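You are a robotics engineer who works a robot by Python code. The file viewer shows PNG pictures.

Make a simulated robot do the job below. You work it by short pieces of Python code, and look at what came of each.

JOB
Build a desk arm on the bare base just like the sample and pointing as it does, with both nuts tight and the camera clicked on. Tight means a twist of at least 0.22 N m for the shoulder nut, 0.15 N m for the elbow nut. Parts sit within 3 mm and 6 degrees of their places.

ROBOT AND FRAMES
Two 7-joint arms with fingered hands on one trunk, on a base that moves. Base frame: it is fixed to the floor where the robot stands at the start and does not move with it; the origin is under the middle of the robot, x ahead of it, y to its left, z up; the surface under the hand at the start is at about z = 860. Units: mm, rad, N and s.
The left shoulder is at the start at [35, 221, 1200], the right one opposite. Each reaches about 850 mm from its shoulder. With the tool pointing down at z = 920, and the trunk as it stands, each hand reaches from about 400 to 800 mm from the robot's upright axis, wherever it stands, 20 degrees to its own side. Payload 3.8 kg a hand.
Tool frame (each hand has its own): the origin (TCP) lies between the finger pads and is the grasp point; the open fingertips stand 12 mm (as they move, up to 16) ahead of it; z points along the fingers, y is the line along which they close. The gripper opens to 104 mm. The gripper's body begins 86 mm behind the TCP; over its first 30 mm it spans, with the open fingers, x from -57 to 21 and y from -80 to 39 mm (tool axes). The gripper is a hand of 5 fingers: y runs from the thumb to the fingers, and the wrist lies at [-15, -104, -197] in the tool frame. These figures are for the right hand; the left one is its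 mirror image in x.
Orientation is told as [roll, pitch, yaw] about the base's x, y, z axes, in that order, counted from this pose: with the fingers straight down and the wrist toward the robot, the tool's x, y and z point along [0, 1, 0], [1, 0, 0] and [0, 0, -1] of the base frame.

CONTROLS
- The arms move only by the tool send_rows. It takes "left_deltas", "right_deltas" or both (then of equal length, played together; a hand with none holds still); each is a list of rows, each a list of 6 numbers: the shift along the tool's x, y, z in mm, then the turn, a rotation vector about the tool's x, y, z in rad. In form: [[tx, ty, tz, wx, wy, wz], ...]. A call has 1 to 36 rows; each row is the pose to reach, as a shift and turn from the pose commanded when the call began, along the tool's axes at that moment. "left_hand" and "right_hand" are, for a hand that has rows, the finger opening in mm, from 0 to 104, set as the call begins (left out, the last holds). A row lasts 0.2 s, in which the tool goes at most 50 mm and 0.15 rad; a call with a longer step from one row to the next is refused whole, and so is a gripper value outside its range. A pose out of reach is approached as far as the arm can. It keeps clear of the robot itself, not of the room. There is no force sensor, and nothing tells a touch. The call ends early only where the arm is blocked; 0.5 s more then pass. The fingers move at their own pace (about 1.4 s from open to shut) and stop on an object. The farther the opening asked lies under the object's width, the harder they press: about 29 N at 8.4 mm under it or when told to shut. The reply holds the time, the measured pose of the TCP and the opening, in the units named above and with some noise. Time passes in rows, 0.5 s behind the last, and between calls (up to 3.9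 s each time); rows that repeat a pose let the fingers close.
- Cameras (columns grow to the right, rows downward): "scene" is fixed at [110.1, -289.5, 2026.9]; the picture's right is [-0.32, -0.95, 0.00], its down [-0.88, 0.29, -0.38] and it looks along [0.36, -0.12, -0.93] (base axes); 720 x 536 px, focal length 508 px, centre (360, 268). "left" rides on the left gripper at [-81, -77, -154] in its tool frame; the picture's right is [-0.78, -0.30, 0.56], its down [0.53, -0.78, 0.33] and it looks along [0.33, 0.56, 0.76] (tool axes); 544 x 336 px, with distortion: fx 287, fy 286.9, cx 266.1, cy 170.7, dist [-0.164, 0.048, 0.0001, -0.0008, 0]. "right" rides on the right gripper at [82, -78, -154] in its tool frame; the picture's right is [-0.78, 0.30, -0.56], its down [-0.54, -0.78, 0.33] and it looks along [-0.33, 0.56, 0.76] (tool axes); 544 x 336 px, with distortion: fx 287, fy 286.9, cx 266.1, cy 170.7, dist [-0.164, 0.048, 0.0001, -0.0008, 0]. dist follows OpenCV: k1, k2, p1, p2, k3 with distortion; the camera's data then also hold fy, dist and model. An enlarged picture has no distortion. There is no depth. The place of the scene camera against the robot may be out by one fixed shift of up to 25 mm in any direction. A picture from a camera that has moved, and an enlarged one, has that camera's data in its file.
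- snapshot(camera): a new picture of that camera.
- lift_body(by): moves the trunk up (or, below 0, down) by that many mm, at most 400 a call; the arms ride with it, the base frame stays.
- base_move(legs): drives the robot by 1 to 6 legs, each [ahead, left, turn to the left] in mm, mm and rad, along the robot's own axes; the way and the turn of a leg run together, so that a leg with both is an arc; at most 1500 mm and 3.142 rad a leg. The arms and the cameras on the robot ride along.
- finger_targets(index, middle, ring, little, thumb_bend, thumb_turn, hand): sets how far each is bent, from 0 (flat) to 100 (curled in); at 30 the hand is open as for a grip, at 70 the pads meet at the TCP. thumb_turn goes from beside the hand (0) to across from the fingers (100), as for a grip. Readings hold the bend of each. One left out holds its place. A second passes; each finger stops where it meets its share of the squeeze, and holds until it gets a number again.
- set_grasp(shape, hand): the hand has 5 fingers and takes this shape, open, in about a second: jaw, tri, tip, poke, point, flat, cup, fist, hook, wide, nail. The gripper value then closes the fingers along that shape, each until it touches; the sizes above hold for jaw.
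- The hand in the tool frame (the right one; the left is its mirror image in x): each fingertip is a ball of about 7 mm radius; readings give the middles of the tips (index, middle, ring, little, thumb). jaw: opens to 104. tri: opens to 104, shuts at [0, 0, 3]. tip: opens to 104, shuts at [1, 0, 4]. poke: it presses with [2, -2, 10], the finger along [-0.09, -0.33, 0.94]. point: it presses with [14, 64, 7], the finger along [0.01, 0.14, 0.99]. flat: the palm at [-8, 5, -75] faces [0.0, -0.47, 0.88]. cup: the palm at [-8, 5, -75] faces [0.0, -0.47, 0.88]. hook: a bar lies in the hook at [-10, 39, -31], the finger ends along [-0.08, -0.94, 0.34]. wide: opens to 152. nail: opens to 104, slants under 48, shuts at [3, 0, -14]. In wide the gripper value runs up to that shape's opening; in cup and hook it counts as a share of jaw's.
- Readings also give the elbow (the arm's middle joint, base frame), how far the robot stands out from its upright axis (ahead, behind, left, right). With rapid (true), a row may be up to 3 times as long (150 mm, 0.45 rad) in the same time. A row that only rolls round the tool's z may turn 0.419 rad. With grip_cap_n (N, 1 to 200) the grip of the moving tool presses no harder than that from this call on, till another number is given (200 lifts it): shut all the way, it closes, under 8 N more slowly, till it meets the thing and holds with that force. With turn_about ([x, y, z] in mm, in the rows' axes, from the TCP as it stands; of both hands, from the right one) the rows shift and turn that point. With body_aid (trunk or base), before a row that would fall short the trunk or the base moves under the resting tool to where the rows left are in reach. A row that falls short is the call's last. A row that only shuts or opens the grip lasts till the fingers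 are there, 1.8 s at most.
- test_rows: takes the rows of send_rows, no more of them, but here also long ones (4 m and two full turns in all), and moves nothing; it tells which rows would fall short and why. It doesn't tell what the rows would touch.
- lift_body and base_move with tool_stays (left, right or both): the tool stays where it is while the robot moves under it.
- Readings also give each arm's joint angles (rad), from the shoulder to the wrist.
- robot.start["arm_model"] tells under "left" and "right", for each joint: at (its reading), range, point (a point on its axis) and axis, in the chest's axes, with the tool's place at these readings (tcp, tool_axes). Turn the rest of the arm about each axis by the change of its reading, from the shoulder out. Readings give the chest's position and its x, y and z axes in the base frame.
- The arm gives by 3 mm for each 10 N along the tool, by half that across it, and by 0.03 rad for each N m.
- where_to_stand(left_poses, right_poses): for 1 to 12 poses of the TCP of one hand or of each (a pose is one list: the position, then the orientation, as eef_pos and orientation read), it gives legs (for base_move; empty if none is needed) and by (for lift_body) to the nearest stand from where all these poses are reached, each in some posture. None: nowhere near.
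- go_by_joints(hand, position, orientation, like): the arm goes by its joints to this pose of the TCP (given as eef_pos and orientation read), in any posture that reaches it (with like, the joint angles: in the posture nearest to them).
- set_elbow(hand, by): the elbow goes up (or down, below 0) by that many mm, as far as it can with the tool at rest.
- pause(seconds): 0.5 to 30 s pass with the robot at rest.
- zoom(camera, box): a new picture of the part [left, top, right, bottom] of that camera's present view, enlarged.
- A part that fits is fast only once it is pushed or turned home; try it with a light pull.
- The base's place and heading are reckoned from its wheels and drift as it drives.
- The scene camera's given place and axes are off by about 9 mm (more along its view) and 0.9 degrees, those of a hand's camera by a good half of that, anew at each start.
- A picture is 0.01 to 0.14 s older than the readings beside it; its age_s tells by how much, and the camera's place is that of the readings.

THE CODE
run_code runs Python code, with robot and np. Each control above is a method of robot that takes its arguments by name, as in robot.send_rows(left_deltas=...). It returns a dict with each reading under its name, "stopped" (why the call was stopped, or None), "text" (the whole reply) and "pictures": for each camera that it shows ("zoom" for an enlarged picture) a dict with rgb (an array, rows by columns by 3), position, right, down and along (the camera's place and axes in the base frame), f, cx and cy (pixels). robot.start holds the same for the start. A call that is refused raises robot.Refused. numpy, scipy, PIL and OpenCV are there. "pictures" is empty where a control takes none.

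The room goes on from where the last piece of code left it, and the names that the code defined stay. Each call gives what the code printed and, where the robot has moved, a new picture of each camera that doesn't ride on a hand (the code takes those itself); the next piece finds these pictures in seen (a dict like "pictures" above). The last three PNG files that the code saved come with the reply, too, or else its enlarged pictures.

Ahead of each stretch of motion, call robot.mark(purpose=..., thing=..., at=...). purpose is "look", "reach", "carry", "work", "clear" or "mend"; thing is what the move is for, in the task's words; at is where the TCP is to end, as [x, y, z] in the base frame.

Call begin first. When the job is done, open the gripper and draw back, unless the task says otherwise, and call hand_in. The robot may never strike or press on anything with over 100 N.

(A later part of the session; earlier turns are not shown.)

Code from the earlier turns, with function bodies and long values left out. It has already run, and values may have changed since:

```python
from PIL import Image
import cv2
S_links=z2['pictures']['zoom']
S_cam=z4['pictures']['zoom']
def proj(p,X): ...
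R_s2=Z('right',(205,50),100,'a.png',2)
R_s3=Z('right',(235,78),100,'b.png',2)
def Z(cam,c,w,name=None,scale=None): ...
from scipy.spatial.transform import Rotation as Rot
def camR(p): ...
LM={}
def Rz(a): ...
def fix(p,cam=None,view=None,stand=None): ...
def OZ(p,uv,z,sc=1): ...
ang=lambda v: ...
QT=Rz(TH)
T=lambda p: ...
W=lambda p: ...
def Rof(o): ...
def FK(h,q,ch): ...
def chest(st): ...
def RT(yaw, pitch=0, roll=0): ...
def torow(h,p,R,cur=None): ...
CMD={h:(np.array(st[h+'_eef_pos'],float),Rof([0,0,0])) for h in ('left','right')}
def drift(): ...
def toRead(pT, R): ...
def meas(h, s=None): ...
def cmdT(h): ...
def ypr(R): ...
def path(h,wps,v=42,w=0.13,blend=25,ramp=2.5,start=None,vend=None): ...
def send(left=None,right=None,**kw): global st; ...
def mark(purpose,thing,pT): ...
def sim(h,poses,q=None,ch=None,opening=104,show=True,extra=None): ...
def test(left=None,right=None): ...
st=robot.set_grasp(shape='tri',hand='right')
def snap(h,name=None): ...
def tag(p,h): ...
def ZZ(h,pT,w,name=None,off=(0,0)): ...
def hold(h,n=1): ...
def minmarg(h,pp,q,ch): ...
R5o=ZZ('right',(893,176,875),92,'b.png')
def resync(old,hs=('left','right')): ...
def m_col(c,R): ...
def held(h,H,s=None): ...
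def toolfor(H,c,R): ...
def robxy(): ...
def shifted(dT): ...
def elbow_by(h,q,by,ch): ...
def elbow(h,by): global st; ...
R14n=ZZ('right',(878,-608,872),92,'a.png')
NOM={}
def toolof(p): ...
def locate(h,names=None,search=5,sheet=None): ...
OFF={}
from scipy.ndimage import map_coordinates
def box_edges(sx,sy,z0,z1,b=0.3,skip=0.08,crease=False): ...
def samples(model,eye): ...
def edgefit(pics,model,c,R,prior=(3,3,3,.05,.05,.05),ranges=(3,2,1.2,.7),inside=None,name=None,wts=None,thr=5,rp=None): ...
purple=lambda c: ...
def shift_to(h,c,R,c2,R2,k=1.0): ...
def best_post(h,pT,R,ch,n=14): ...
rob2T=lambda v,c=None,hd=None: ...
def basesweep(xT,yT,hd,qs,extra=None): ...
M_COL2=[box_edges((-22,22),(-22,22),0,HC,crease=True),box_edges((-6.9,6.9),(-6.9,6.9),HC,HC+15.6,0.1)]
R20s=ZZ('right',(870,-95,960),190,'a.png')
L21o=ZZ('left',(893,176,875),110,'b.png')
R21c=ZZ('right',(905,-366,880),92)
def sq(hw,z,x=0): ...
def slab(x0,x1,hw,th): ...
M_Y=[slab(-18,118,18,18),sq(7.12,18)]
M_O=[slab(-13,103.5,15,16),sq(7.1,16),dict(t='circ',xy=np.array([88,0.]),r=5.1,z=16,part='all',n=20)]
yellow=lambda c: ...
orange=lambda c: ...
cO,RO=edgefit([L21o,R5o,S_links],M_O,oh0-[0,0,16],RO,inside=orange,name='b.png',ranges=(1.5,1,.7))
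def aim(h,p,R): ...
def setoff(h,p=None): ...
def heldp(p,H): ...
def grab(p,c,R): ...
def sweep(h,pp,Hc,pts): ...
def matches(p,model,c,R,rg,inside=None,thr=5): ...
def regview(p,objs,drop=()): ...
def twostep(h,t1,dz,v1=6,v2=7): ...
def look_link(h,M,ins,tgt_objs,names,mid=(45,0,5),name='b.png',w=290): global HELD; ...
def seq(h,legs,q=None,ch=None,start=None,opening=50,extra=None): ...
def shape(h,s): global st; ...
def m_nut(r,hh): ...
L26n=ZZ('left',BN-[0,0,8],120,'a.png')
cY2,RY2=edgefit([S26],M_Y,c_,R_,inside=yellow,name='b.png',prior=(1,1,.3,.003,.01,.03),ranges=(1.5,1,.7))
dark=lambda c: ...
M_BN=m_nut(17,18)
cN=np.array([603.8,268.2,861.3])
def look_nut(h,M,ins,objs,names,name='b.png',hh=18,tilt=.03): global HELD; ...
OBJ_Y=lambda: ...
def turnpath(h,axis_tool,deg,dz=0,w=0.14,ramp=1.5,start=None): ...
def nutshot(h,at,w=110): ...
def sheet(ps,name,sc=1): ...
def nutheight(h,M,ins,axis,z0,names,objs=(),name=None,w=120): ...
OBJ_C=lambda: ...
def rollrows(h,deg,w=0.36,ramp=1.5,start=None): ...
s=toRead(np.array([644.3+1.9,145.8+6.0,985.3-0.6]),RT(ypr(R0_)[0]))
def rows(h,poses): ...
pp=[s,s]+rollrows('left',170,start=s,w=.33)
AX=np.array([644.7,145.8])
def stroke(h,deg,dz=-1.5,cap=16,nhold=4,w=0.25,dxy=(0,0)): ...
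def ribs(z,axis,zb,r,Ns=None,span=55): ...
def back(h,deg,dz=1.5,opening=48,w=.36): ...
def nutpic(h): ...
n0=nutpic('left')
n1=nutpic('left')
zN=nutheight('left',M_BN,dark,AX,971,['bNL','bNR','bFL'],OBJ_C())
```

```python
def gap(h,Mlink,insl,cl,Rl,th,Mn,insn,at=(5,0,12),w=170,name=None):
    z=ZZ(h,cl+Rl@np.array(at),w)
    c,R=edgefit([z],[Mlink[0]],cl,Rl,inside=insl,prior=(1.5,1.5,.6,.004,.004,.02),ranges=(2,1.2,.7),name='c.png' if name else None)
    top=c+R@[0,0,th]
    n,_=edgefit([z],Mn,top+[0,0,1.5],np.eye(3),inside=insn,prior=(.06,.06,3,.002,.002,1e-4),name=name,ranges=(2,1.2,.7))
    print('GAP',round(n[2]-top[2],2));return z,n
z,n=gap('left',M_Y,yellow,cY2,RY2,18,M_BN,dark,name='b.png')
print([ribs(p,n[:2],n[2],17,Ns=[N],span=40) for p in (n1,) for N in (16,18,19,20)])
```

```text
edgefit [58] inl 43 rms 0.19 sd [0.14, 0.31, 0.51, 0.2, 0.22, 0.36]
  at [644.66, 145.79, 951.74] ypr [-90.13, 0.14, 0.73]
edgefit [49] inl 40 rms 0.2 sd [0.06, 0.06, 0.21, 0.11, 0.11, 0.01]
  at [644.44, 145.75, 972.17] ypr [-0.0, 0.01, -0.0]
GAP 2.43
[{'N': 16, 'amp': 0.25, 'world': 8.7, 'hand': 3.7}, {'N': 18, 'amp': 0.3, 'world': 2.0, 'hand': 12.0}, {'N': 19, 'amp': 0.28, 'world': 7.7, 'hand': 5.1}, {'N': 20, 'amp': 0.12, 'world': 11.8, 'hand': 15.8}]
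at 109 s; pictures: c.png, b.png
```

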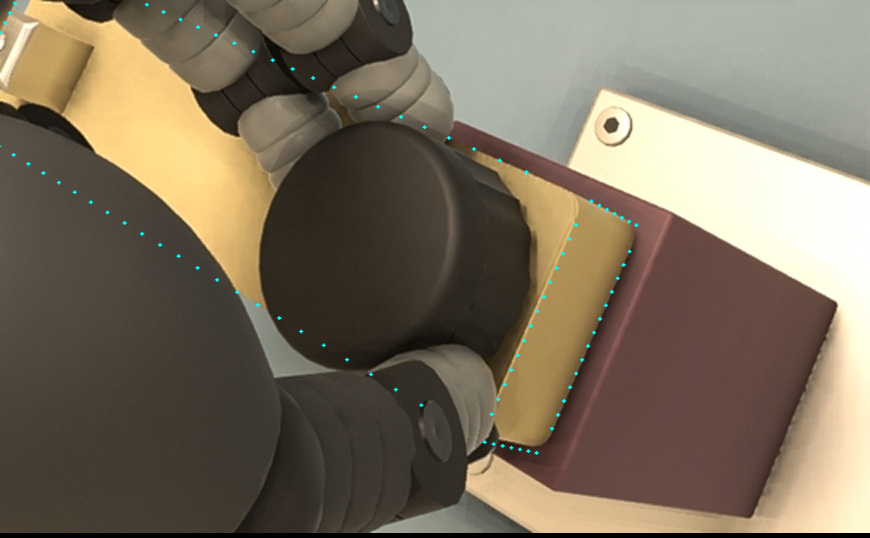

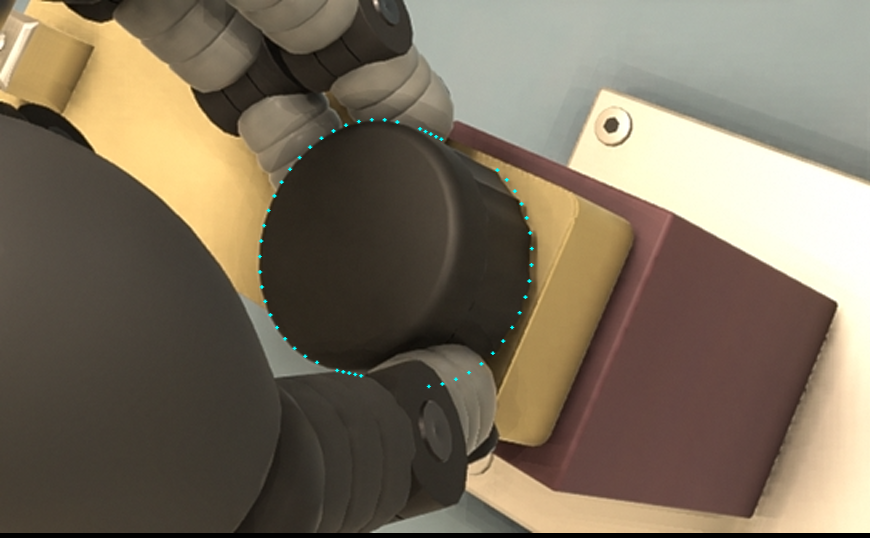

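```python
S31=ZZ('scene',(870,-95,960),120)
k0=T((LM['kBNL']+LM['kBNR'])/2)+[22,0,0];print(k0)
sC,sRC=edgefit([S31,R_s2,R20s],M_COL2[:1],k0,Rz(np.radians(.4)),inside=purple,prior=(2,2,2,.003,.003,.02))
sY,sRY=edgefit([S31,R_s2,R_s3,R20s],M_Y[:1],sC+[0,0,80],Rz(np.radians(-89.6)),inside=yellow,prior=(1,1,1,.003,.003,.02))
sN,_=edgefit([S31,R_s2,R20s],M_BN,sY+[0,0,18.5],np.eye(3),inside=dark,prior=(1,1,2,.002,.002,1e-4))
print('sample nut gap',sN-sY-[0,0,18])
sO,sRO=edgefit([S31,R_s3],M_O[:1],sY+sRY@[100,0,18],Rz(np.radians(-179.6)),inside=orange,prior=(1,1,1,.003,.003,.02))
green=lambda c:c[1]>1.25*c[0] and c[1]>1.25*c[2]
for r_,hh in [(13,16),(13.5,16),(14,16),(13,18),(13.5,18),(14,18)]:
    print(r_,hh,end=' ');g_,_=edgefit([R14n,S_cam],m_nut(r_,hh),T(LM['gn'])-[0,0,hh],np.eye(3),inside=green,prior=(2,2,2,.002,.002,1e-4),ranges=(2,1.2,.7))
Image.fromarray(R21c['rgb']).resize((1088,666),Image.BICUBIC).save('a.png')
```

```text
[901.8 -42.1 871.5]
edgefit [52, 99, 104] inl 184 rms 0.19 sd [0.33, 0.14, 0.34, 0.11, 0.16, 0.21]
  at [901.59, -41.59, 871.99] ypr [0.14, 0.01, -0.01]
edgefit [112, 97, 80, 58] inl 250 rms 0.2 sd [0.27, 0.08, 0.26, 0.13, 0.16, 0.16]
  at [901.14, -41.86, 951.53] ypr [-89.56, 0.08, -0.01]
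edgefit [54, 54, 54] inl 143 rms 0.21 sd [0.31, 0.13, 0.34, 0.11, 0.11, 0.01]
  at [901.34, -41.68, 970.14] ypr [-0.0, -0.01, 0.0]
sample nut gap [0.2 0.2 0.6]
edgefit [104, 98] inl 191 rms 0.21 sd [0.38, 0.12, 0.52, 0.16, 0.16, 0.09]
  at [902.37, -141.75, 969.15] ypr [-179.45, 0.03, -0.0]
13 16 edgefit [42, 54] inl 52 rms 0.19 sd [0.5, 0.23, 0.9, 0.11, 0.11, 0.01]
  at [886.9, -610.13, 860.43] ypr [-0.0, 0.0, -0.0]
13.5 16 edgefit [54, 54] inl 108 rms 0.16 sd [0.41, 0.18, 0.72, 0.11, 0.11, 0.01]
  at [887.47, -610.32, 860.73] ypr [-0.0, 0.0, -0.0]
14 16 edgefit [44, 54] inl 63 rms 0.23 sd [0.61, 0.28, 1.05, 0.11, 0.11, 0.01]
  at [887.44, -609.7, 860.87] ypr [-0.0, -0.0, 0.0]
13 18 edgefit [54, 54] inl 98 rms 0.22 sd [0.46, 0.23, 0.81, 0.11, 0.11, 0.01]
  at [887.59, -610.47, 859.36] ypr [0.0, 0.0, 0.0]
13.5 18 edgefit [54, 54] inl 77 rms 0.19 sd [0.54, 0.23, 0.9, 0.11, 0.11, 0.01]
  at [887.69, -610.35, 858.56] ypr [-0.0, -0.0, 0.0]
14 18 edgefit [36, 50] inl 46 rms 0.2 sd [0.69, 0.31, 1.12, 0.11, 0.11, 0.01]
  at [887.08, -609.91, 858.7] ypr [0.0, -0.0, -0.0]
at 109 s; pictures: a.png
```

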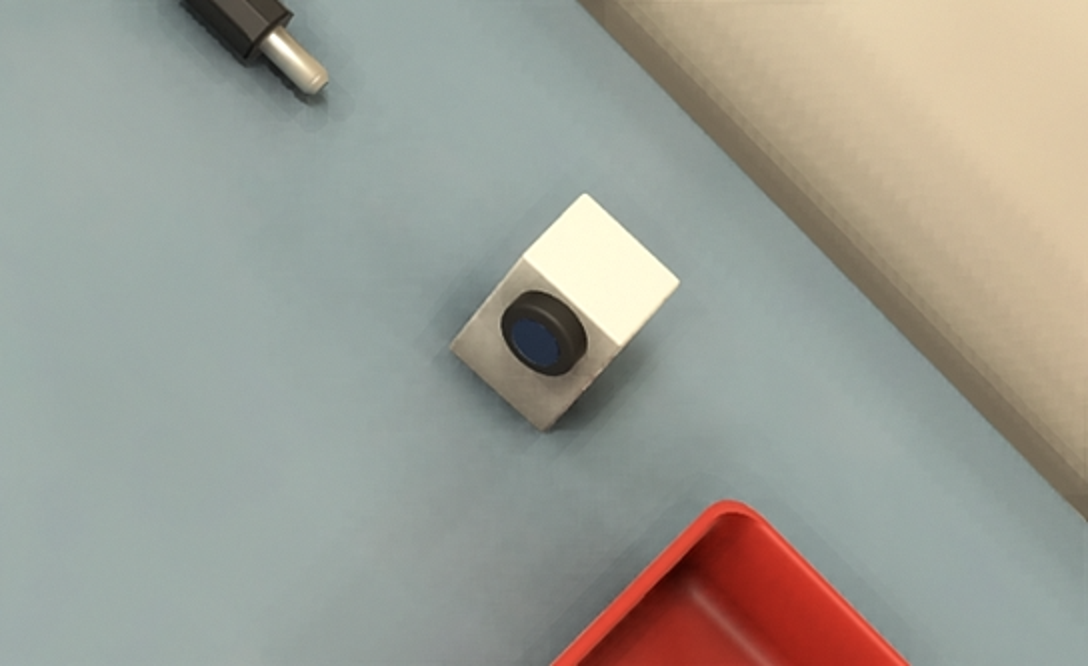

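```python
import io,contextlib
def quiet(f,*a,**k):
    with contextlib.redirect_stdout(io.StringIO()): return f(*a,**k)
HIST=[n1]
def check_bn():
    p=snap('left');quiet(locate,'left',['bNL','bNR','bFL'],3.5)
    z,n=quiet(gap,'left',M_Y,yellow,cY2,RY2,18,M_BN,dark)
    c,R=quiet(edgefit,[z],M_Y[:1],cY2,RY2,inside=yellow,prior=(1.5,1.5,.6,.004,.004,.02),ranges=(2,1.2,.7))
    n1=nutpic('left');HIST.append(n1);print('gap',round(n[2]-(c+R@[0,0,18])[2],2),'nut',n,'link yaw',round(ang(R[:,0]),2),ribs(n1,n[:2],n[2],17,Ns=[18],span=40),'off',OFF['left'][0])
check_bn()
back('left',170,dz=1.3)
stroke('left',-170,dz=-1.7)
check_bn();sheet(HIST[-2:],'b.png',1.2)
```

```text
gap 2.44 nut [644.4 146.3 972.2] link yaw -90.06 {'N': 18, 'amp': 0.3, 'world': 1.9, 'hand': 11.9} off [-2.3 -5.8  0.8]
left at [643.6 146.8 981.8] ypr [40.1  0.4 -0.3] off [-2.6 -4.2 -1.4] [-9.  2. 11.] open 48.0 elbow [ 422.7  390.2 1133.4] q [1.321, 0.878, -1.248, 2.11, 0.778, -1.909, 1.778]
left at [643.8 146.7 982. ] ypr [-129.9   -0.4    0.1] off [-2.4 -4.3  0.5] [-6.  4. 11.] open 25.8 elbow [ 435.5  377.9 1144.3] q [1.374, 0.815, -1.199, 1.4, 2.005, -1.731, -1.581]
[[-10.2, 18.0, 4.7], [8.5, 18.7, 3.7], [24.5, -4.2, -64.6], [36.9, -4.5, -71.0], [0.0, -22.5, 3.1]]
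gap 1.74 nut [644.1 146.  971.4] link yaw -90.82 {'N': 18, 'amp': 0.35, 'world': 9.0, 'hand': 18.9} off [-3.  -5.2  0.4]
at 116 s; pictures: scene, b.png
```

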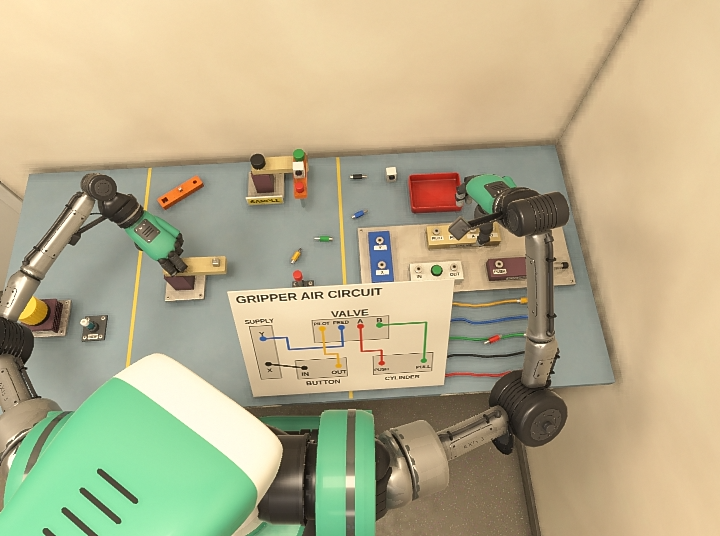

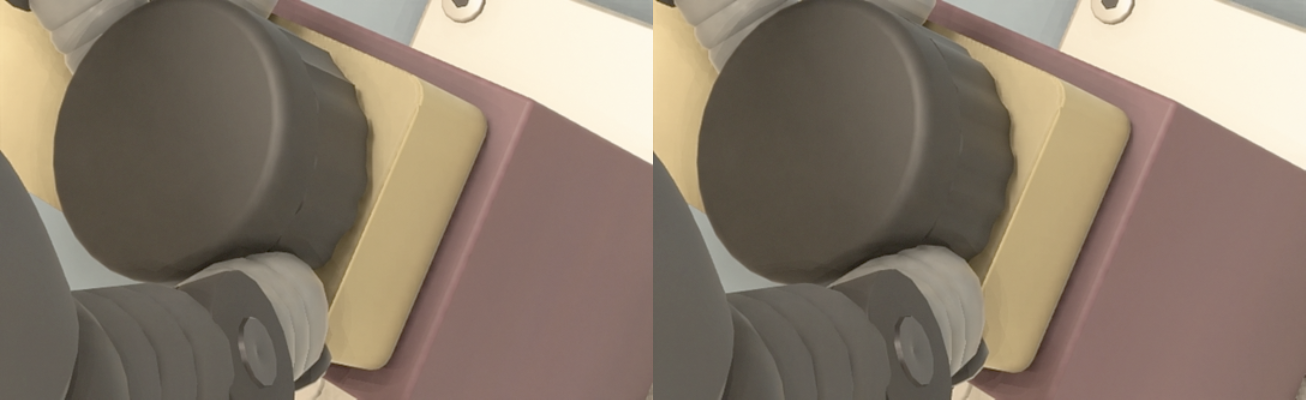

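```python
back('left',170,dz=1.4)
stroke('left',-170,dz=-1.0)
check_bn();sheet(HIST[-2:],'b.png',1.2)
```

```text
left at [644.2 147.6 982.5] ypr [40.1  0.3 -0.1] off [-2.  -3.4 -0.4] [-4.  3. 11.] open 47.8 elbow [ 423.1  392.6 1140. ] q [1.346, 0.883, -1.283, 2.107, 0.791, -1.899, 1.792]
left at [645.7 146.  981.5] ypr [-130.1   -0.4    0.1] off [-0.5 -5.  -0.4] [-7.  3.  6.] open 26.3 elbow [ 435.3  379.  1145.3] q [1.381, 0.813, -1.211, 1.391, 2.014, -1.73, -1.592]
[[-8.4, 19.3, 3.8], [8.1, 19.0, 3.3], [24.8, -3.7, -65.3], [37.1, -4.9, -71.4], [-0.5, -21.2, 3.7]]
gap 1.39 nut [644.5 146.3 971.1] link yaw -90.0 {'N': 18, 'amp': 0.36, 'world': 3.7, 'hand': 13.8} off [-1.9 -5.7  0.3]
at 124 s; pictures: scene, b.png
```

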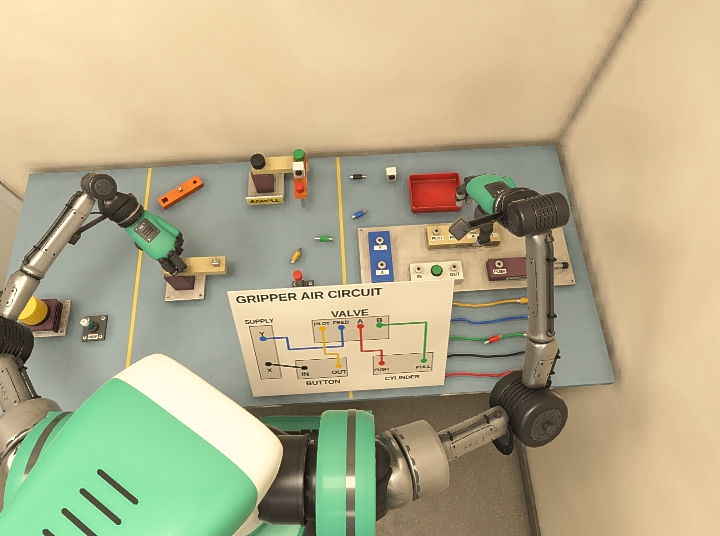

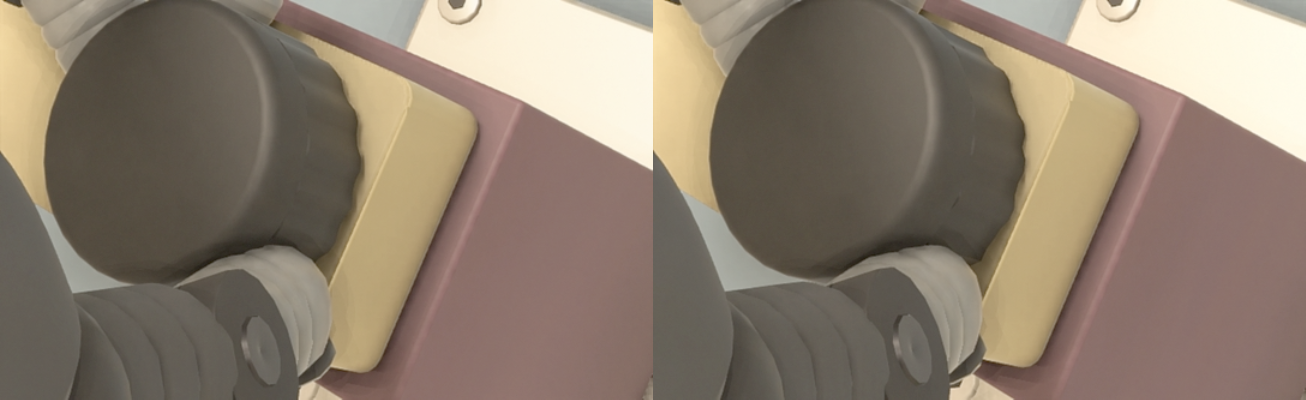

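```python
back('left',170,dz=1.0)
stroke('left',-170,dz=-0.8,cap=22)
check_bn();sheet(HIST[-2:],'b.png',1.2)
```

```text
left at [644.2 148.1 983.6] ypr [39.9  0.3  0. ] off [-2.  -2.9  0.7] [-3.  4.  7.] open 47.4 elbow [ 422.2  394.5 1147.5] q [1.368, 0.888, -1.3, 2.108, 0.803, -1.892, 1.796]
left at [644.6 146.2 982.1] ypr [-130.    -0.7    0.1] off [-1.6 -4.8  0. ] [-10.   7.   8.] open 23.5 elbow [ 436.8  377.4 1147.4] q [1.388, 0.812, -1.218, 1.386, 2.018, -1.73, -1.592]
[[-8.7, 19.8, 3.7], [7.7, 19.1, 3.7], [25.0, -3.8, -64.9], [37.3, -4.5, -70.9], [-0.3, -21.0, 2.7]]
gap 1.06 nut [644.7 146.6 970.7] link yaw -90.17 {'N': 18, 'amp': 0.28, 'world': 17.9, 'hand': 8.0} off [-1.1 -5.7  0.4]
at 133 s; pictures: scene, b.png
```

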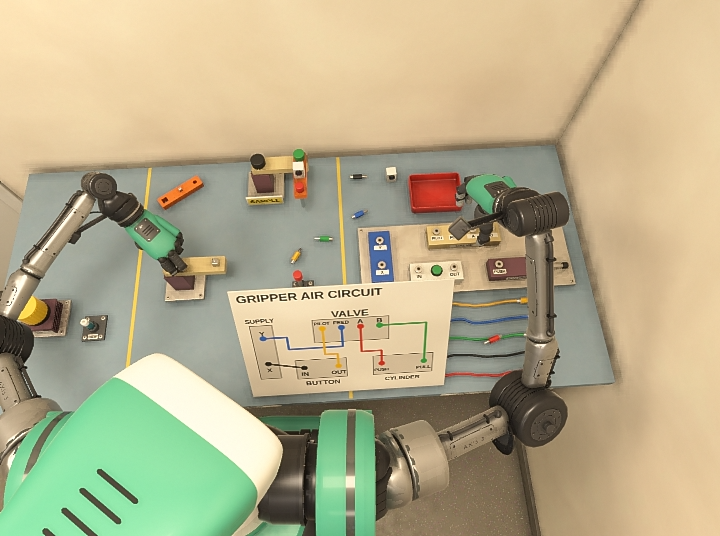

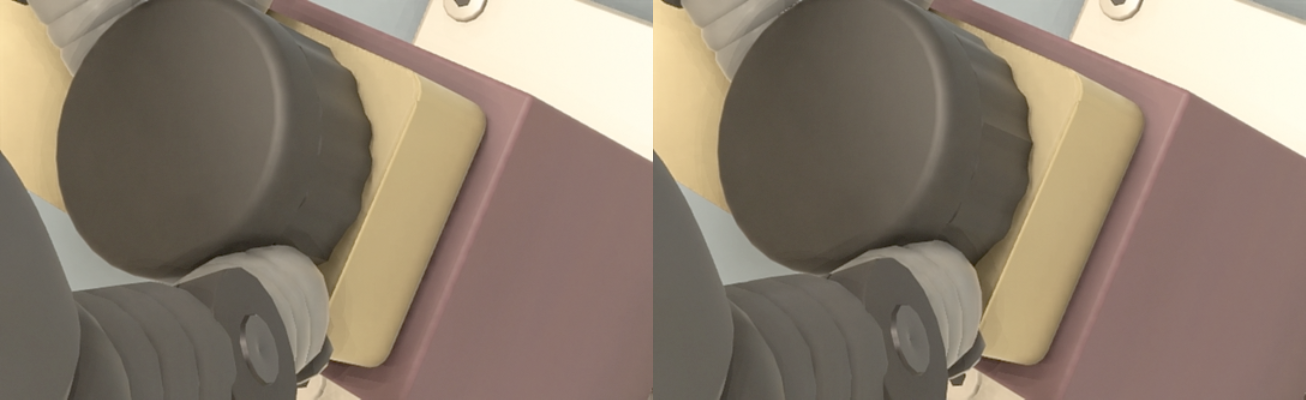

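```python
back('left',170,dz=0.8)
stroke('left',-170,dz=-0.8,cap=22)
check_bn();sheet(HIST[-2:],'b.png',1.2)
```

```text
left at [644.9 148.3 981.6] ypr [40.   0.2  0. ] off [-1.2 -2.7 -1.3] [-3.  3.  9.] open 48.5 elbow [ 422.5  393.9 1143.9] q [1.381, 0.888, -1.316, 2.108, 0.808, -1.888, 1.801]
left at [647.8 146.3 981.9] ypr [-129.5   -0.6    0. ] off [ 1.6 -4.7 -0.2] [-8.  7. 18.] open 24.8 elbow [ 438.4  380.3 1148.8] q [1.396, 0.819, -1.227, 1.393, 2.026, -1.719, -1.583]
[[-7.5, 19.6, 4.5], [10.8, 17.7, 2.7], [24.6, -4.1, -65.6], [37.3, -5.1, -70.9], [-5.8, -20.2, 2.9]]
gap -0.69 nut [644.7 145.5 969.1] link yaw -90.77 {'N': 18, 'amp': 0.25, 'world': 17.2, 'hand': 6.6} off [-0.2 -6.3 -0.4]
at 142 s; pictures: scene, b.png
```

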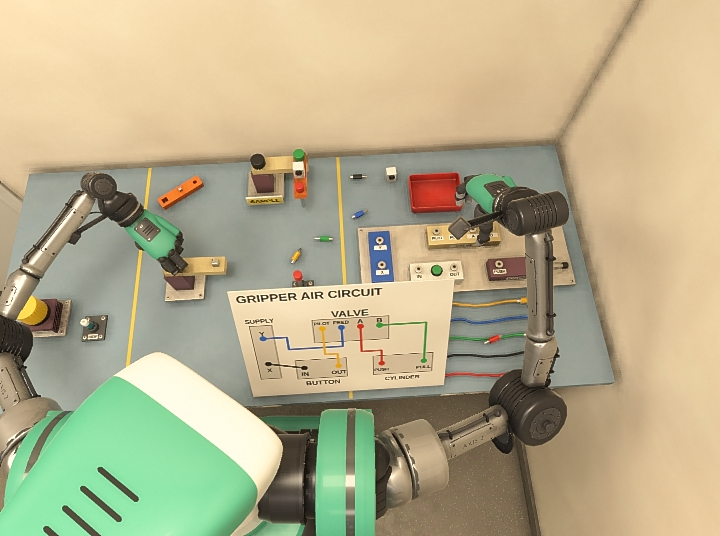

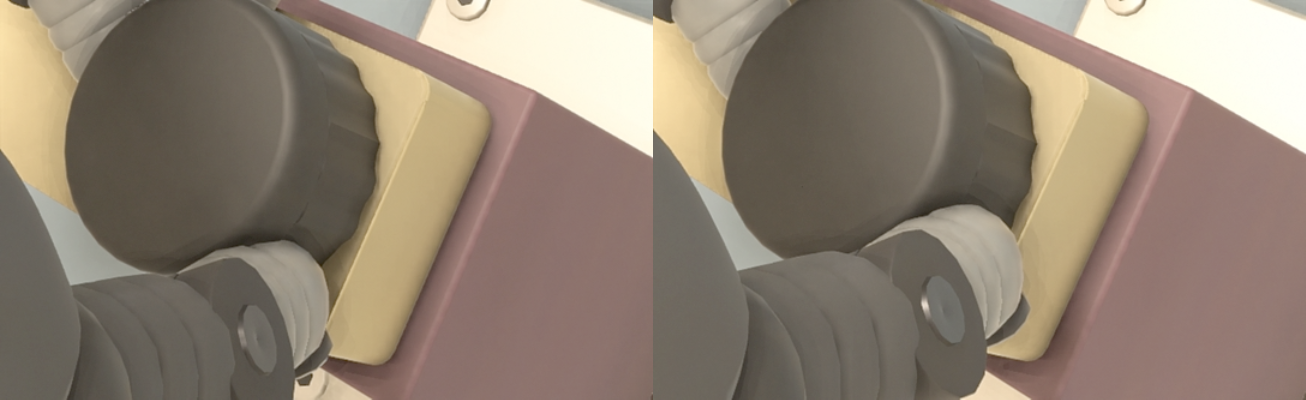

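```python
def windup(h):
    p=snap(h);pc,Rc=cmdT(h);Q,t=drift();Rt=Q@camR(p)@NOM[h][1].T
    Rf=Q@FK(h,st[h+'_joint angles'],chest(st))[1]
    return [round(float(Rot.from_matrix(R@Rc.T).as_rotvec()[2]*1000),1) for R in (meas(h)[1],Rt,Rf)]
print('windup now',windup('left'))
for p in HIST[-4:]:
    s=p['st'];Q,t=drift();print(s['time_s'],[round(float(np.degrees(np.arctan2(*(QT.T@Q@R)[[1,0],1]))),2) for R in (Rof(s['left_orientation']),camR(p)@NOM['left'][1].T,FK('left',s['left_joint angles'],chest(s))[1])])
pp=hold('left',3)+rollrows('left',-18,w=.07,ramp=1)
q,b,w=sim('left',pp,opening=34);test(left=pp)
send(left=pp,left_hand=0,grip_cap_n=200);print(st['left_fingertips'])
print('windup now',windup('left'))
check_bn();sheet(HIST[-2:],'b.png',1.2)
```

```text
windup now [17.9, 19.2, 18.9]
116.0 [-129.86, -129.79, -129.89]
123.9 [-130.14, -130.14, -130.16]
132.6 [-130.03, -130.01, -130.04]
141.8 [-129.45, -129.38, -129.4]
left 9 rows; miss 0.0 {'sign': (171, 'palm', 8), 'wallR': (914, 'palm', 8), 'wallB': (195, 'wrist', 8)} elbow [ 456.   351.9 1151.5] q [1.44, 0.72, -1.26, 1.29, 1.98, -1.91, -1.86]
every row is in reach
left at [640.9 141.4 984.5] ypr [-148.8   -0.6    0.5] off [-5.3 -9.6  2.4] [-12.   4.  -5.] open 12.2 elbow [ 459.2  354.2 1154.7] q [1.433, 0.71, -1.269, 1.3, 1.997, -1.894, -1.852]
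[[-7.9, 11.9, 2.6], [9.9, 12.6, 1.7], [24.6, -4.1, -65.6], [37.7, -4.6, -69.6], [12.0, 8.0, -7.4]]
windup now [-4.9, -5.4, -5.4]
gap -0.73 nut [645.4 146.  968.9] link yaw -90.46 {'N': 18, 'amp': 0.23, 'world': 6.9, 'hand': 15.7} off [ -6.2 -10.8   2.1]
at 144 s; pictures: scene, b.png
```

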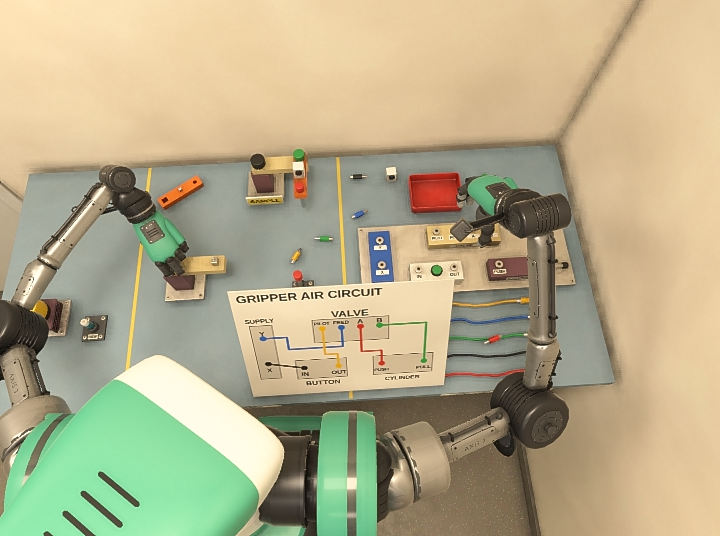

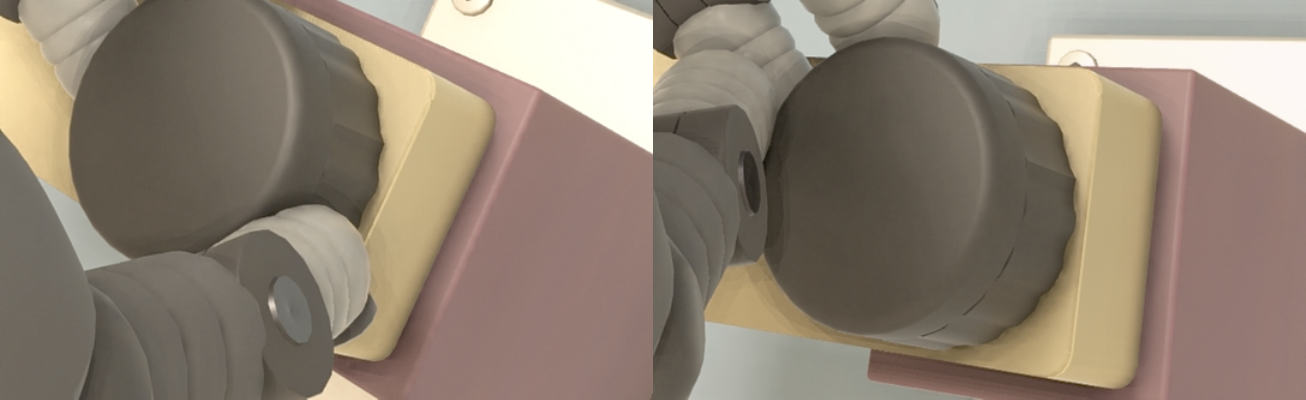

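```python
s=(CMD['left'][0]+[0,0,1.0],CMD['left'][1])
pp=[s]*4+rollrows('left',50,start=s,w=.2)
send(left=pp,left_hand=50,grip_cap_n=22);print(st['left_fingertips'],'windup',windup('left'))
check_bn()
base_w=windup('left')
stroke('left',-32,dz=-0.8,cap=22,nhold=7,w=0.1);print('windup',windup('left'))
check_bn();sheet(HIST[-2:],'b.png',1.2)
```

```text
left at [644.2 146.7 981.4] ypr [-97.9  -0.1  -0.2] off [-2.  -4.3 -1.7] [-1.  3.  9.] open 49.7 elbow [ 393.2  421.7 1152.5] q [1.344, 1.028, -1.208, 1.649, 1.986, -1.363, -1.101]
[[-8.6, 31.9, 3.8], [8.8, 31.8, 4.3], [24.3, -6.3, -56.5], [35.8, -7.8, -62.3], [-0.1, -33.1, 2.9]] windup [9.4, 10.2, 9.7]
gap 0.71 nut [644.4 146.7 970.3] link yaw -90.04 {'N': 18, 'amp': 0.21, 'world': 7.0, 'hand': 4.9} off [-2.7 -5.3 -0.6]
left at [643.3 148.2 981.2] ypr [-129.8   -0.2    0.1] off [-2.9 -2.8 -1.1] [-3.  1. 12.] open 22.8 elbow [ 438.   377.3 1148.7] q [1.395, 0.822, -1.232, 1.401, 2.021, -1.717, -1.585]
[[-9.4, 16.8, 3.6], [9.5, 18.6, 3.6], [25.1, -4.6, -65.8], [36.8, -5.5, -70.5], [-7.0, -19.9, 2.9]]
windup [11.9, 13.3, 13.6]
gap 0.68 nut [644.8 146.5 970.2] link yaw -90.82 {'N': 18, 'amp': 0.24, 'world': 5.0, 'hand': 14.7} off [-3.3 -4.7 -0.8]
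at 152 s; pictures: scene, b.png
```

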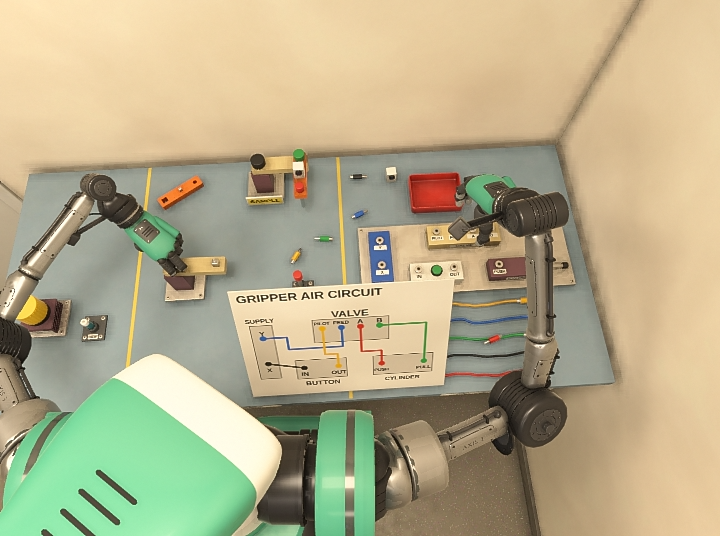

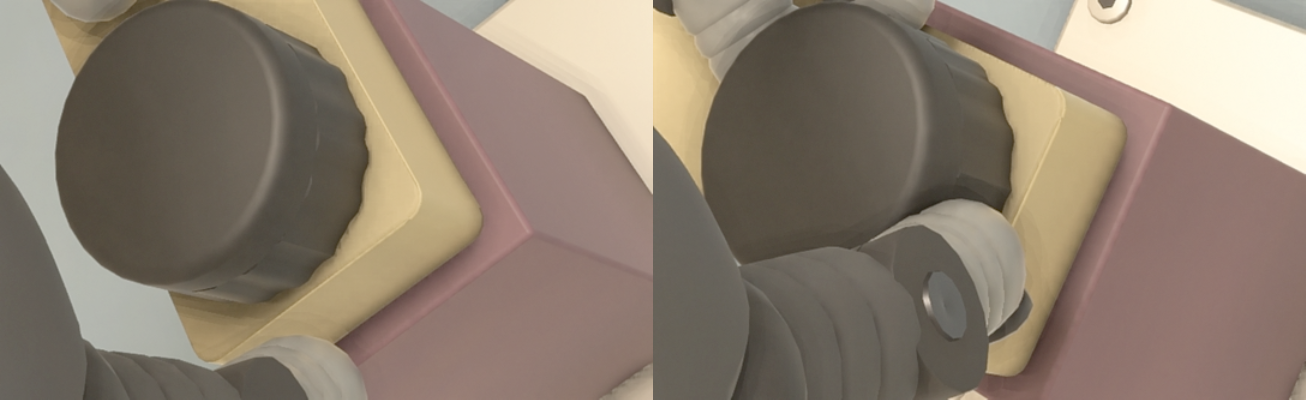

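```python
p0,R0_=cmdT('left');xs=T(RT(-90)[:,0])*2.0
s=(CMD['left'][0]+[0,0,1.3]+W(xs),CMD['left'][1])
pp=[(CMD['left'][0]+[0,0,1.0],CMD['left'][1])]*2+rollrows('left',40,start=s,w=.2)
send(left=pp,left_hand=46);print('windup',windup('left'))
check_bn()
send(left=hold('left'),left_hand=0,grip_cap_n=30);print(st['left_fingertips'],'windup',windup('left'))
check_bn()
send(left=rollrows('left',-32,w=.1,ramp=1));print(st['left_fingertips'],'windup',windup('left'))
check_bn();sheet(HIST[-2:],'b.png',1.2)
```

```text
left at [647.  147.8 985.2] ypr [-90.   -0.2  -0.5] off [-1.2 -3.2  1.6] [-3.  9.  9.] open 46.4 elbow [ 384.7  427.8 1156.1] q [1.337, 1.063, -1.21, 1.696, 1.953, -1.281, -0.967]
windup [8.8, 9.1, 9.5]
gap 0.63 nut [644.4 146.3 970.3] link yaw -90.52 {'N': 18, 'amp': 0.2, 'world': 6.1, 'hand': 16.1} off [-2.3 -6.4  0.9]
left at [647.4 148.  985. ] ypr [-90.1  -0.1  -0.5] off [-0.8 -3.   1.4] [-2.  8.  6.] open 24.6 elbow [ 384.7  427.8 1156.1] q [1.337, 1.061, -1.21, 1.693, 1.955, -1.283, -0.969]
[[-9.6, 18.7, 4.4], [7.4, 17.8, 3.6], [25.6, -6.8, -64.8], [36.0, -6.9, -68.9], [0.1, -21.5, 3.3]] windup [5.8, 6.3, 7.8]
gap 0.65 nut [644.1 146.3 970.3] link yaw -90.65 {'N': 18, 'amp': 0.21, 'world': 6.2, 'hand': 16.2} off [-2.2 -6.   0.6]
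left at [649.4 145.7 983.1] ypr [-121.4   -0.2   -0.1] off [ 1.2 -5.3 -0.5] [-2.  2. 19.] open 21.2 elbow [ 430.1  387.1 1147.9] q [1.386, 0.862, -1.223, 1.442, 2.026, -1.63, -1.47]
[[-10.4, 19.3, 4.2], [10.9, 15.5, 3.1], [25.8, -5.1, -65.6], [37.0, -4.5, -71.7], [-6.6, -20.1, 2.3]] windup [19.3, 19.0, 17.4]
gap 0.97 nut [644.1 146.7 970.6] link yaw -90.84 {'N': 18, 'amp': 0.23, 'world': 3.8, 'hand': 5.1} off [ 0.2 -6.9  0.6]
at 159 s; pictures: scene, b.png
```

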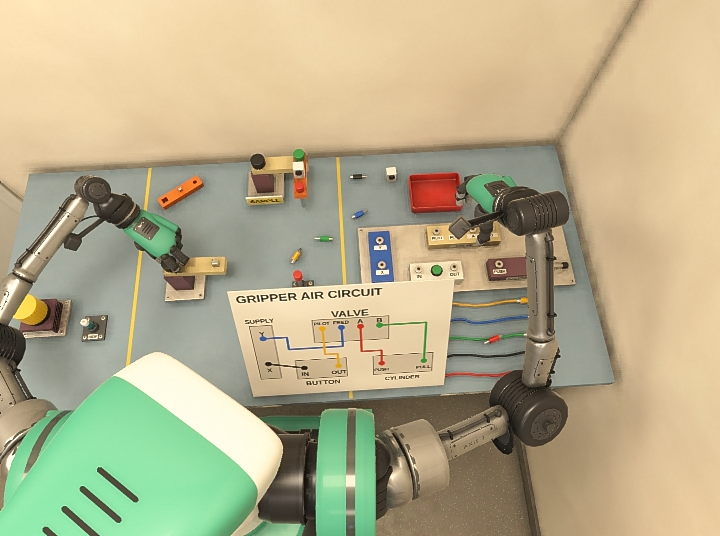

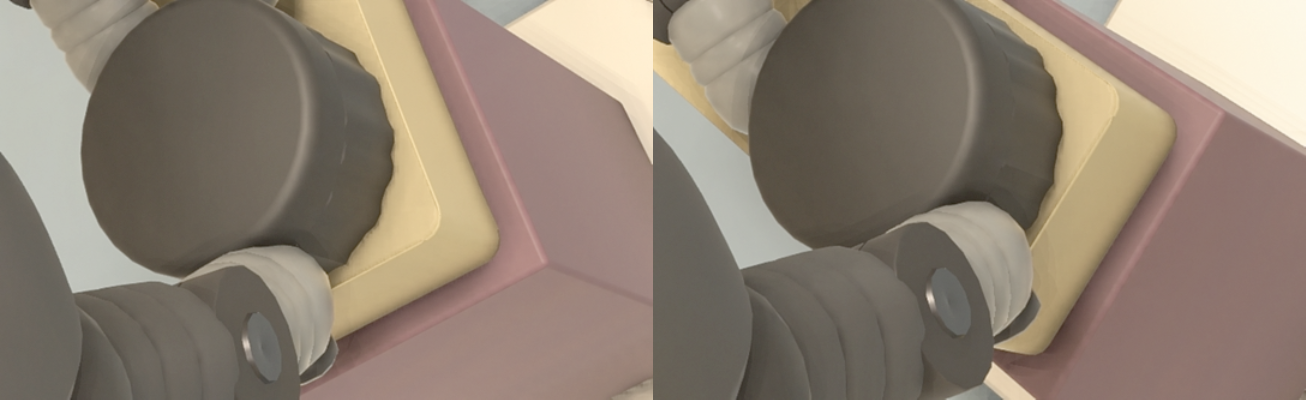

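```python
cO,RO=quiet(edgefit,[L21o,R5o,S_links],M_O,cO,RO,inside=orange,ranges=(1.5,1,.7),prior=(2,2,1,.003,.003,.02));print(cO,ang(RO[:,0]))
yawO=ang(RO[:,0])+90;gO=cO+RO@[24,0,13.8]
OFF['left']=(np.array([-2.5,-5.0,0.3]),Rot.from_rotvec([-.003,.004,.009]).as_matrix())
p0,R0_=cmdT('left')
pp=hold('left',2)+path('left',[(p0+[0,0,45],R0_),((790,190,1010),RT(-25)),aim('left',gO+[0,0,42],RT(yawO))],v=40,w=.14,blend=20)
q,b,w=sim('left',pp,opening=52,extra={'sample':(np.array([901,-42]),45,990)});print(minmarg('left',pp,np.array(st['left_joint angles']),chest(st)));test(left=pp)
sim('left',[toRead(gO,RT(yawO))],q=q,opening=52)
assert w<2
mark('reach','orange forearm link',gO)
send(left=pp,left_hand=52,grip_cap_n=16)
def reg_on(h,M,c,R,ins,mid,w=240,name='a.png'):
    p=snap(h);z=ZZ(h,c+R@np.array(mid),w);regview(p,[(z,M,c,R,ins)])
    if name: 
        im=cv2.resize(z['rgb'],None,fx=1.6,fy=1.6,interpolation=cv2.INTER_CUBIC);f=fix(z);P,D=samples(M,R.T@(T(f['position'])-c))
        for q in proj(f,(c+P@R.T)@QT.T): cv2.circle(im,tuple((((q+.5)*1.6-.5)*16).round().astype(int).tolist()),20,(0,255,255),-1,cv2.LINE_AA,4)
        Image.fromarray(im).save(name)
    return p
L40=reg_on('left',M_O,cO,RO,orange,(45,0,12))
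S40=ZZ('scene',(644,100,960),120)
cY2,RY2=edgefit([S40],M_Y[:1],cY2,RY2,inside=yellow,prior=(1,1,.3,.003,.003,.03),ranges=(1.5,1,.7))
c,_=edgefit([S40],M_BN,cY2+[0,0,18.6],np.eye(3),inside=dark,prior=(.1,.1,2,.002,.002,1e-4),ranges=(1.5,1,.7),name='b.png')
```

```text
[869.4 213.8 861.1] -55.289105179030436
left 26 rows; miss 0.0 {'sign': (172, 'finger', 3), 'wallR': (888, 'cam', 25), 'wallB': (53, 'finger', 25), 'sample': (95, 'cam', 25)} elbow [ 489.1  280.1 1150.7] q [1.48, 0.45, -1.49, 0.89, 0.83, -1.2, 1.24]
(0.32, 6)
every row is in reach
left 1 rows; miss 0.0 {'sign': (208, 'elbow', 0), 'wallR': (883, 'cam', 0), 'wallB': (55, 'finger', 0)} elbow [ 488.8  268.6 1133.2] q [1.42, 0.41, -1.51, 0.82, 0.81, -1.14, 1.28]
left at [883.8 198.2 916. ] ypr [34.6  0.1  0.2] off [-1.7 -0.7 -0.5] [-2.  7.  7.] open 51.7 elbow [ 487.5  280.9 1150.8] q [1.485, 0.445, -1.494, 0.885, 0.836, -1.211, 1.241]
view fix [0.3, 0.87, 0.16] [-0.5 -0.6  0.8] n [152] spots None tool [884.1 196.1 917.1] [34.6  0.   0.1] off [-1.4 -2.8  0.6]
edgefit [113] inl 103 rms 0.11 sd [0.19, 0.16, 0.29, 0.16, 0.16, 0.14]
  at [644.6, 146.08, 951.78] ypr [-90.26, 0.1, 0.75]
edgefit [54] inl 54 rms 0.14 sd [0.09, 0.09, 0.27, 0.11, 0.11, 0.01]
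  at [644.6, 146.08, 970.25] ypr [0.0, 0.0, 0.0]
at 166 s; pictures: scene, a.png, b.png
```

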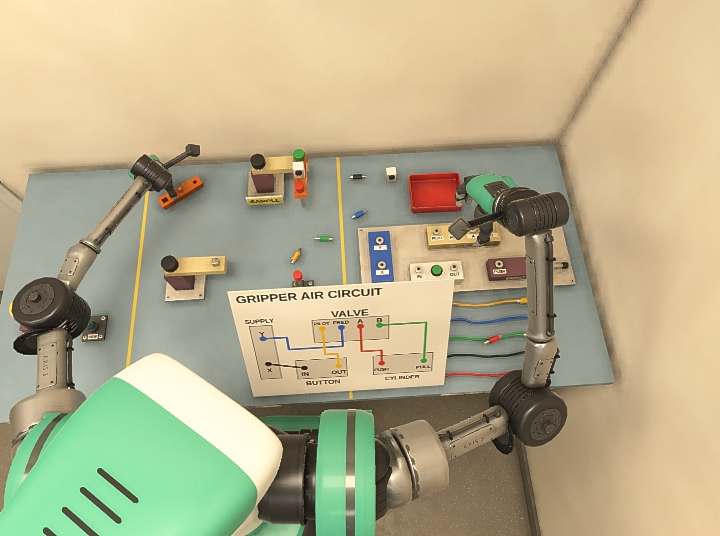

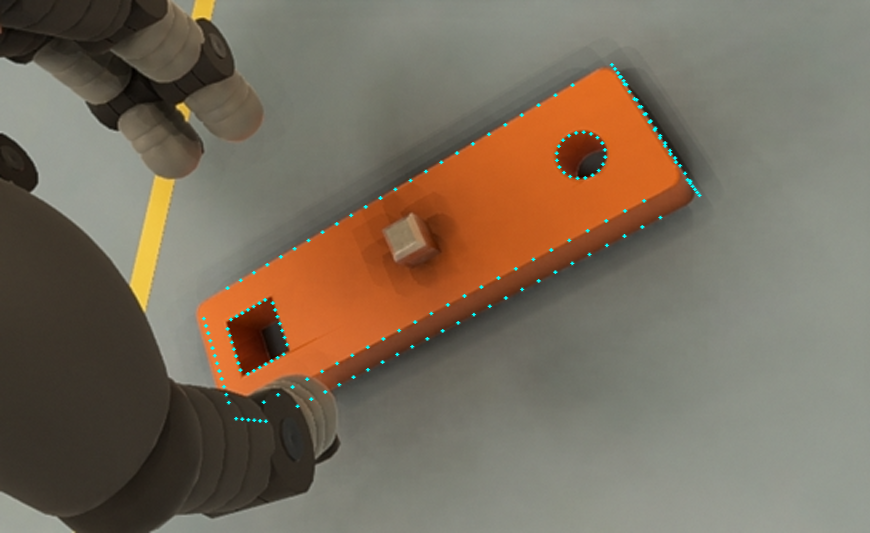

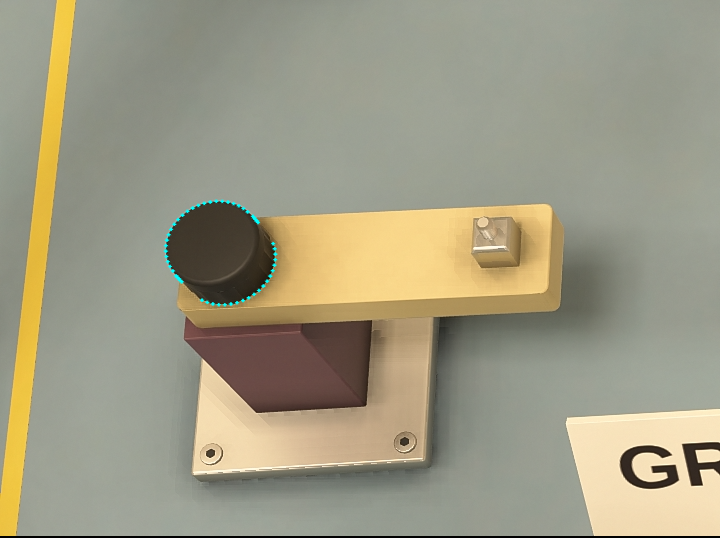

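```python
M_O=[slab(-14,103,15,16),sq(7.1,16),dict(t='circ',xy=np.array([88,0.]),r=5.1,z=16,part='all',n=20)]
gO=cO+RO@[24,0,13.2]
send(left=path('left',[aim('left',gO,RT(yawO))],v=13,ramp=1.5))
L41=reg_on('left',M_O,cO,RO,orange,(45,0,12),270,None)
pt,_=toolof(L41);e=gO-pt;print('error',e)
p0,R0_=cmdT('left')
send(left=[toRead(p0+np.clip(e,-2.5,2.5)*0.8,R0_)]*6,left_hand=0,grip_cap_n=16);print(st['left_fingertips'])
mark('carry','orange forearm link',(620,46,983))
p0,R0_=cmdT('left')
send(left=path('left',[(p0+[0,0,27],R0_)],v=10,ramp=1.5));print(st['left_fingertips'])
L42=snap('left');pt,Rt=toolof(L42);c_=cO+[0,0,pt[2]-gO[2]]
L42o=ZZ('left',c_+RO@[45,0,12],270);S42=ZZ('scene',c_+RO@[45,0,12],120)
c_,R_=edgefit([L42o,S42],M_O,c_,RO,inside=orange,name='b.png',ranges=(4,2.5,1.2,.7));HELD=grab(L42,c_,R_);print(HELD[0])
```

```text
left at [882.9 192.3 872. ] ypr [34.5  0.1  0.2] off [-1.6 -4.4 -1.6] [-1.  8.  5.] open 51.7 elbow [ 490.2  268.7 1129.7] q [1.415, 0.403, -1.499, 0.819, 0.798, -1.141, 1.267]
view fix [-0.17, 0.39, -0.08] [-0.2 -0.2 -0.1] n [138] spots None tool [882.7 192.6 873.1] [34.5 -0.   0.2] off [-1.8 -4.2 -0.5]
error [0.3 1.4 1.1]
left at [881.9 194.3 874.5] ypr [34.5  0.   0.2] off [-2.8 -3.5  0. ] [0. 7. 5.] open 22.6 elbow [ 491.4  271.4 1130.3] q [1.417, 0.41, -1.497, 0.827, 0.798, -1.145, 1.267]
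[[-9.6, 16.7, 5.1], [9.5, 17.5, 4.1], [25.1, -7.4, -58.0], [35.4, -8.4, -64.3], [1.5, -24.0, 2.4]]
left at [880.7 193.8 902. ] ypr [34.5  0.   0.2] off [-4.  -4.   0.5] [0. 7. 5.] open 20.6 elbow [ 487.9  276.6 1142.8] q [1.45, 0.443, -1.477, 0.887, 0.805, -1.201, 1.253]
[[-9.9, 15.8, 3.9], [7.9, 16.2, 3.9], [26.4, -5.0, -65.3], [37.9, -4.7, -71.6], [0.1, -23.5, 2.8]]
edgefit [65, 59] inl 52 rms 0.21 sd [0.52, 0.35, 1.11, 1.01, 1.35, 0.44]
  at [869.41, 214.85, 889.77] ypr [-55.84, 0.96, -2.08]
[23.3  2.  12.3]
at 170 s; pictures: scene, b.png
```

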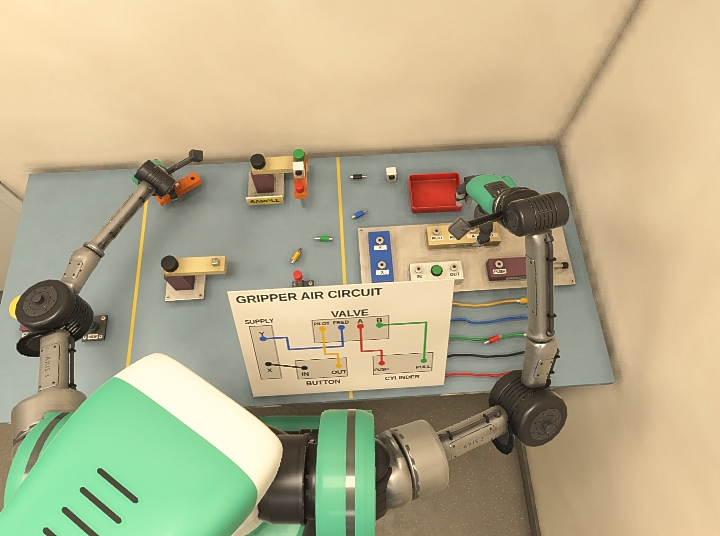

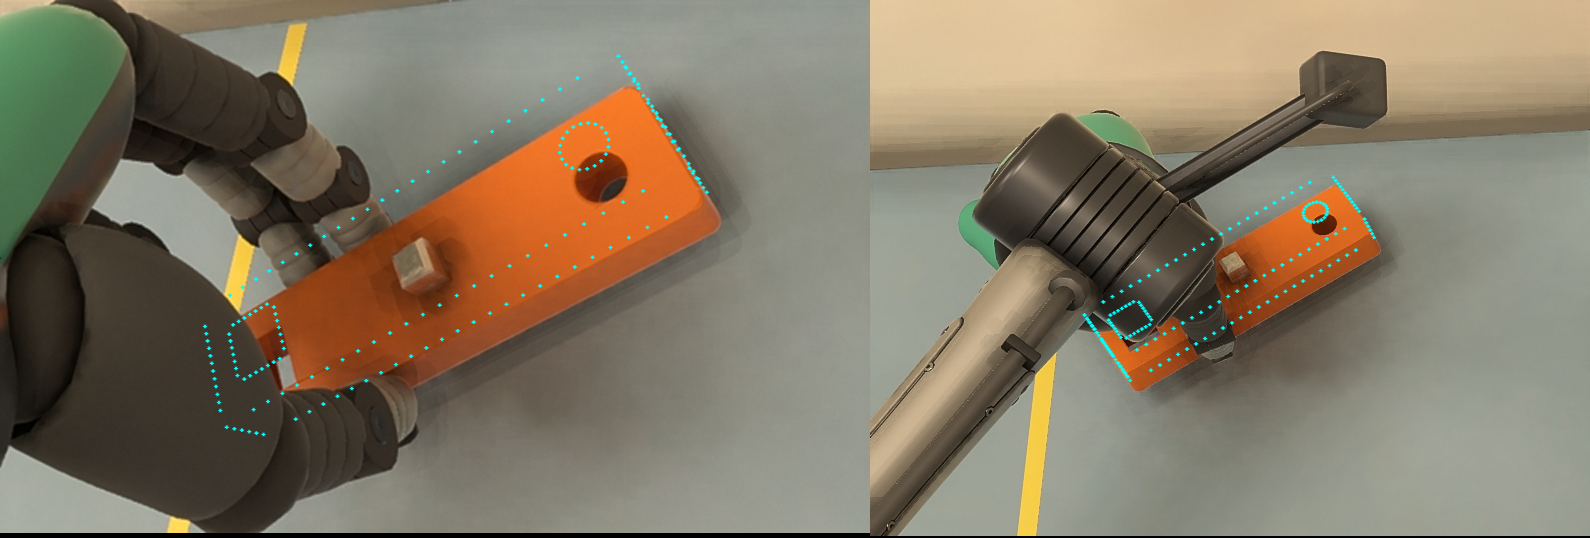

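```python
c_=pt+T(Rt@[24,-3.7,13.2]);R_=Rz(np.radians(-56))
c_,R_=edgefit([L42o,S42],M_O,c_,R_,inside=orange,name='b.png',ranges=(3,2,1.2,.7));HELD=grab(L42,c_,R_);print(HELD[0])
ELB=cY2+RY2@[100,0,18];print('elbow seat',ELB,T(OZ(S40,(483,222),ELB[2]+24.8)))
```

```text
edgefit [124, 120] inl 208 rms 0.16 sd [0.3, 0.16, 0.53, 0.41, 0.37, 0.24]
  at [864.24, 211.43, 889.68] ypr [-56.51, 0.85, 0.57]
[23.4 -4.2 12.4]
elbow seat [643.9  46.  969.6] [644.2  46.1 994.4]
at 170 s; pictures: b.png
```

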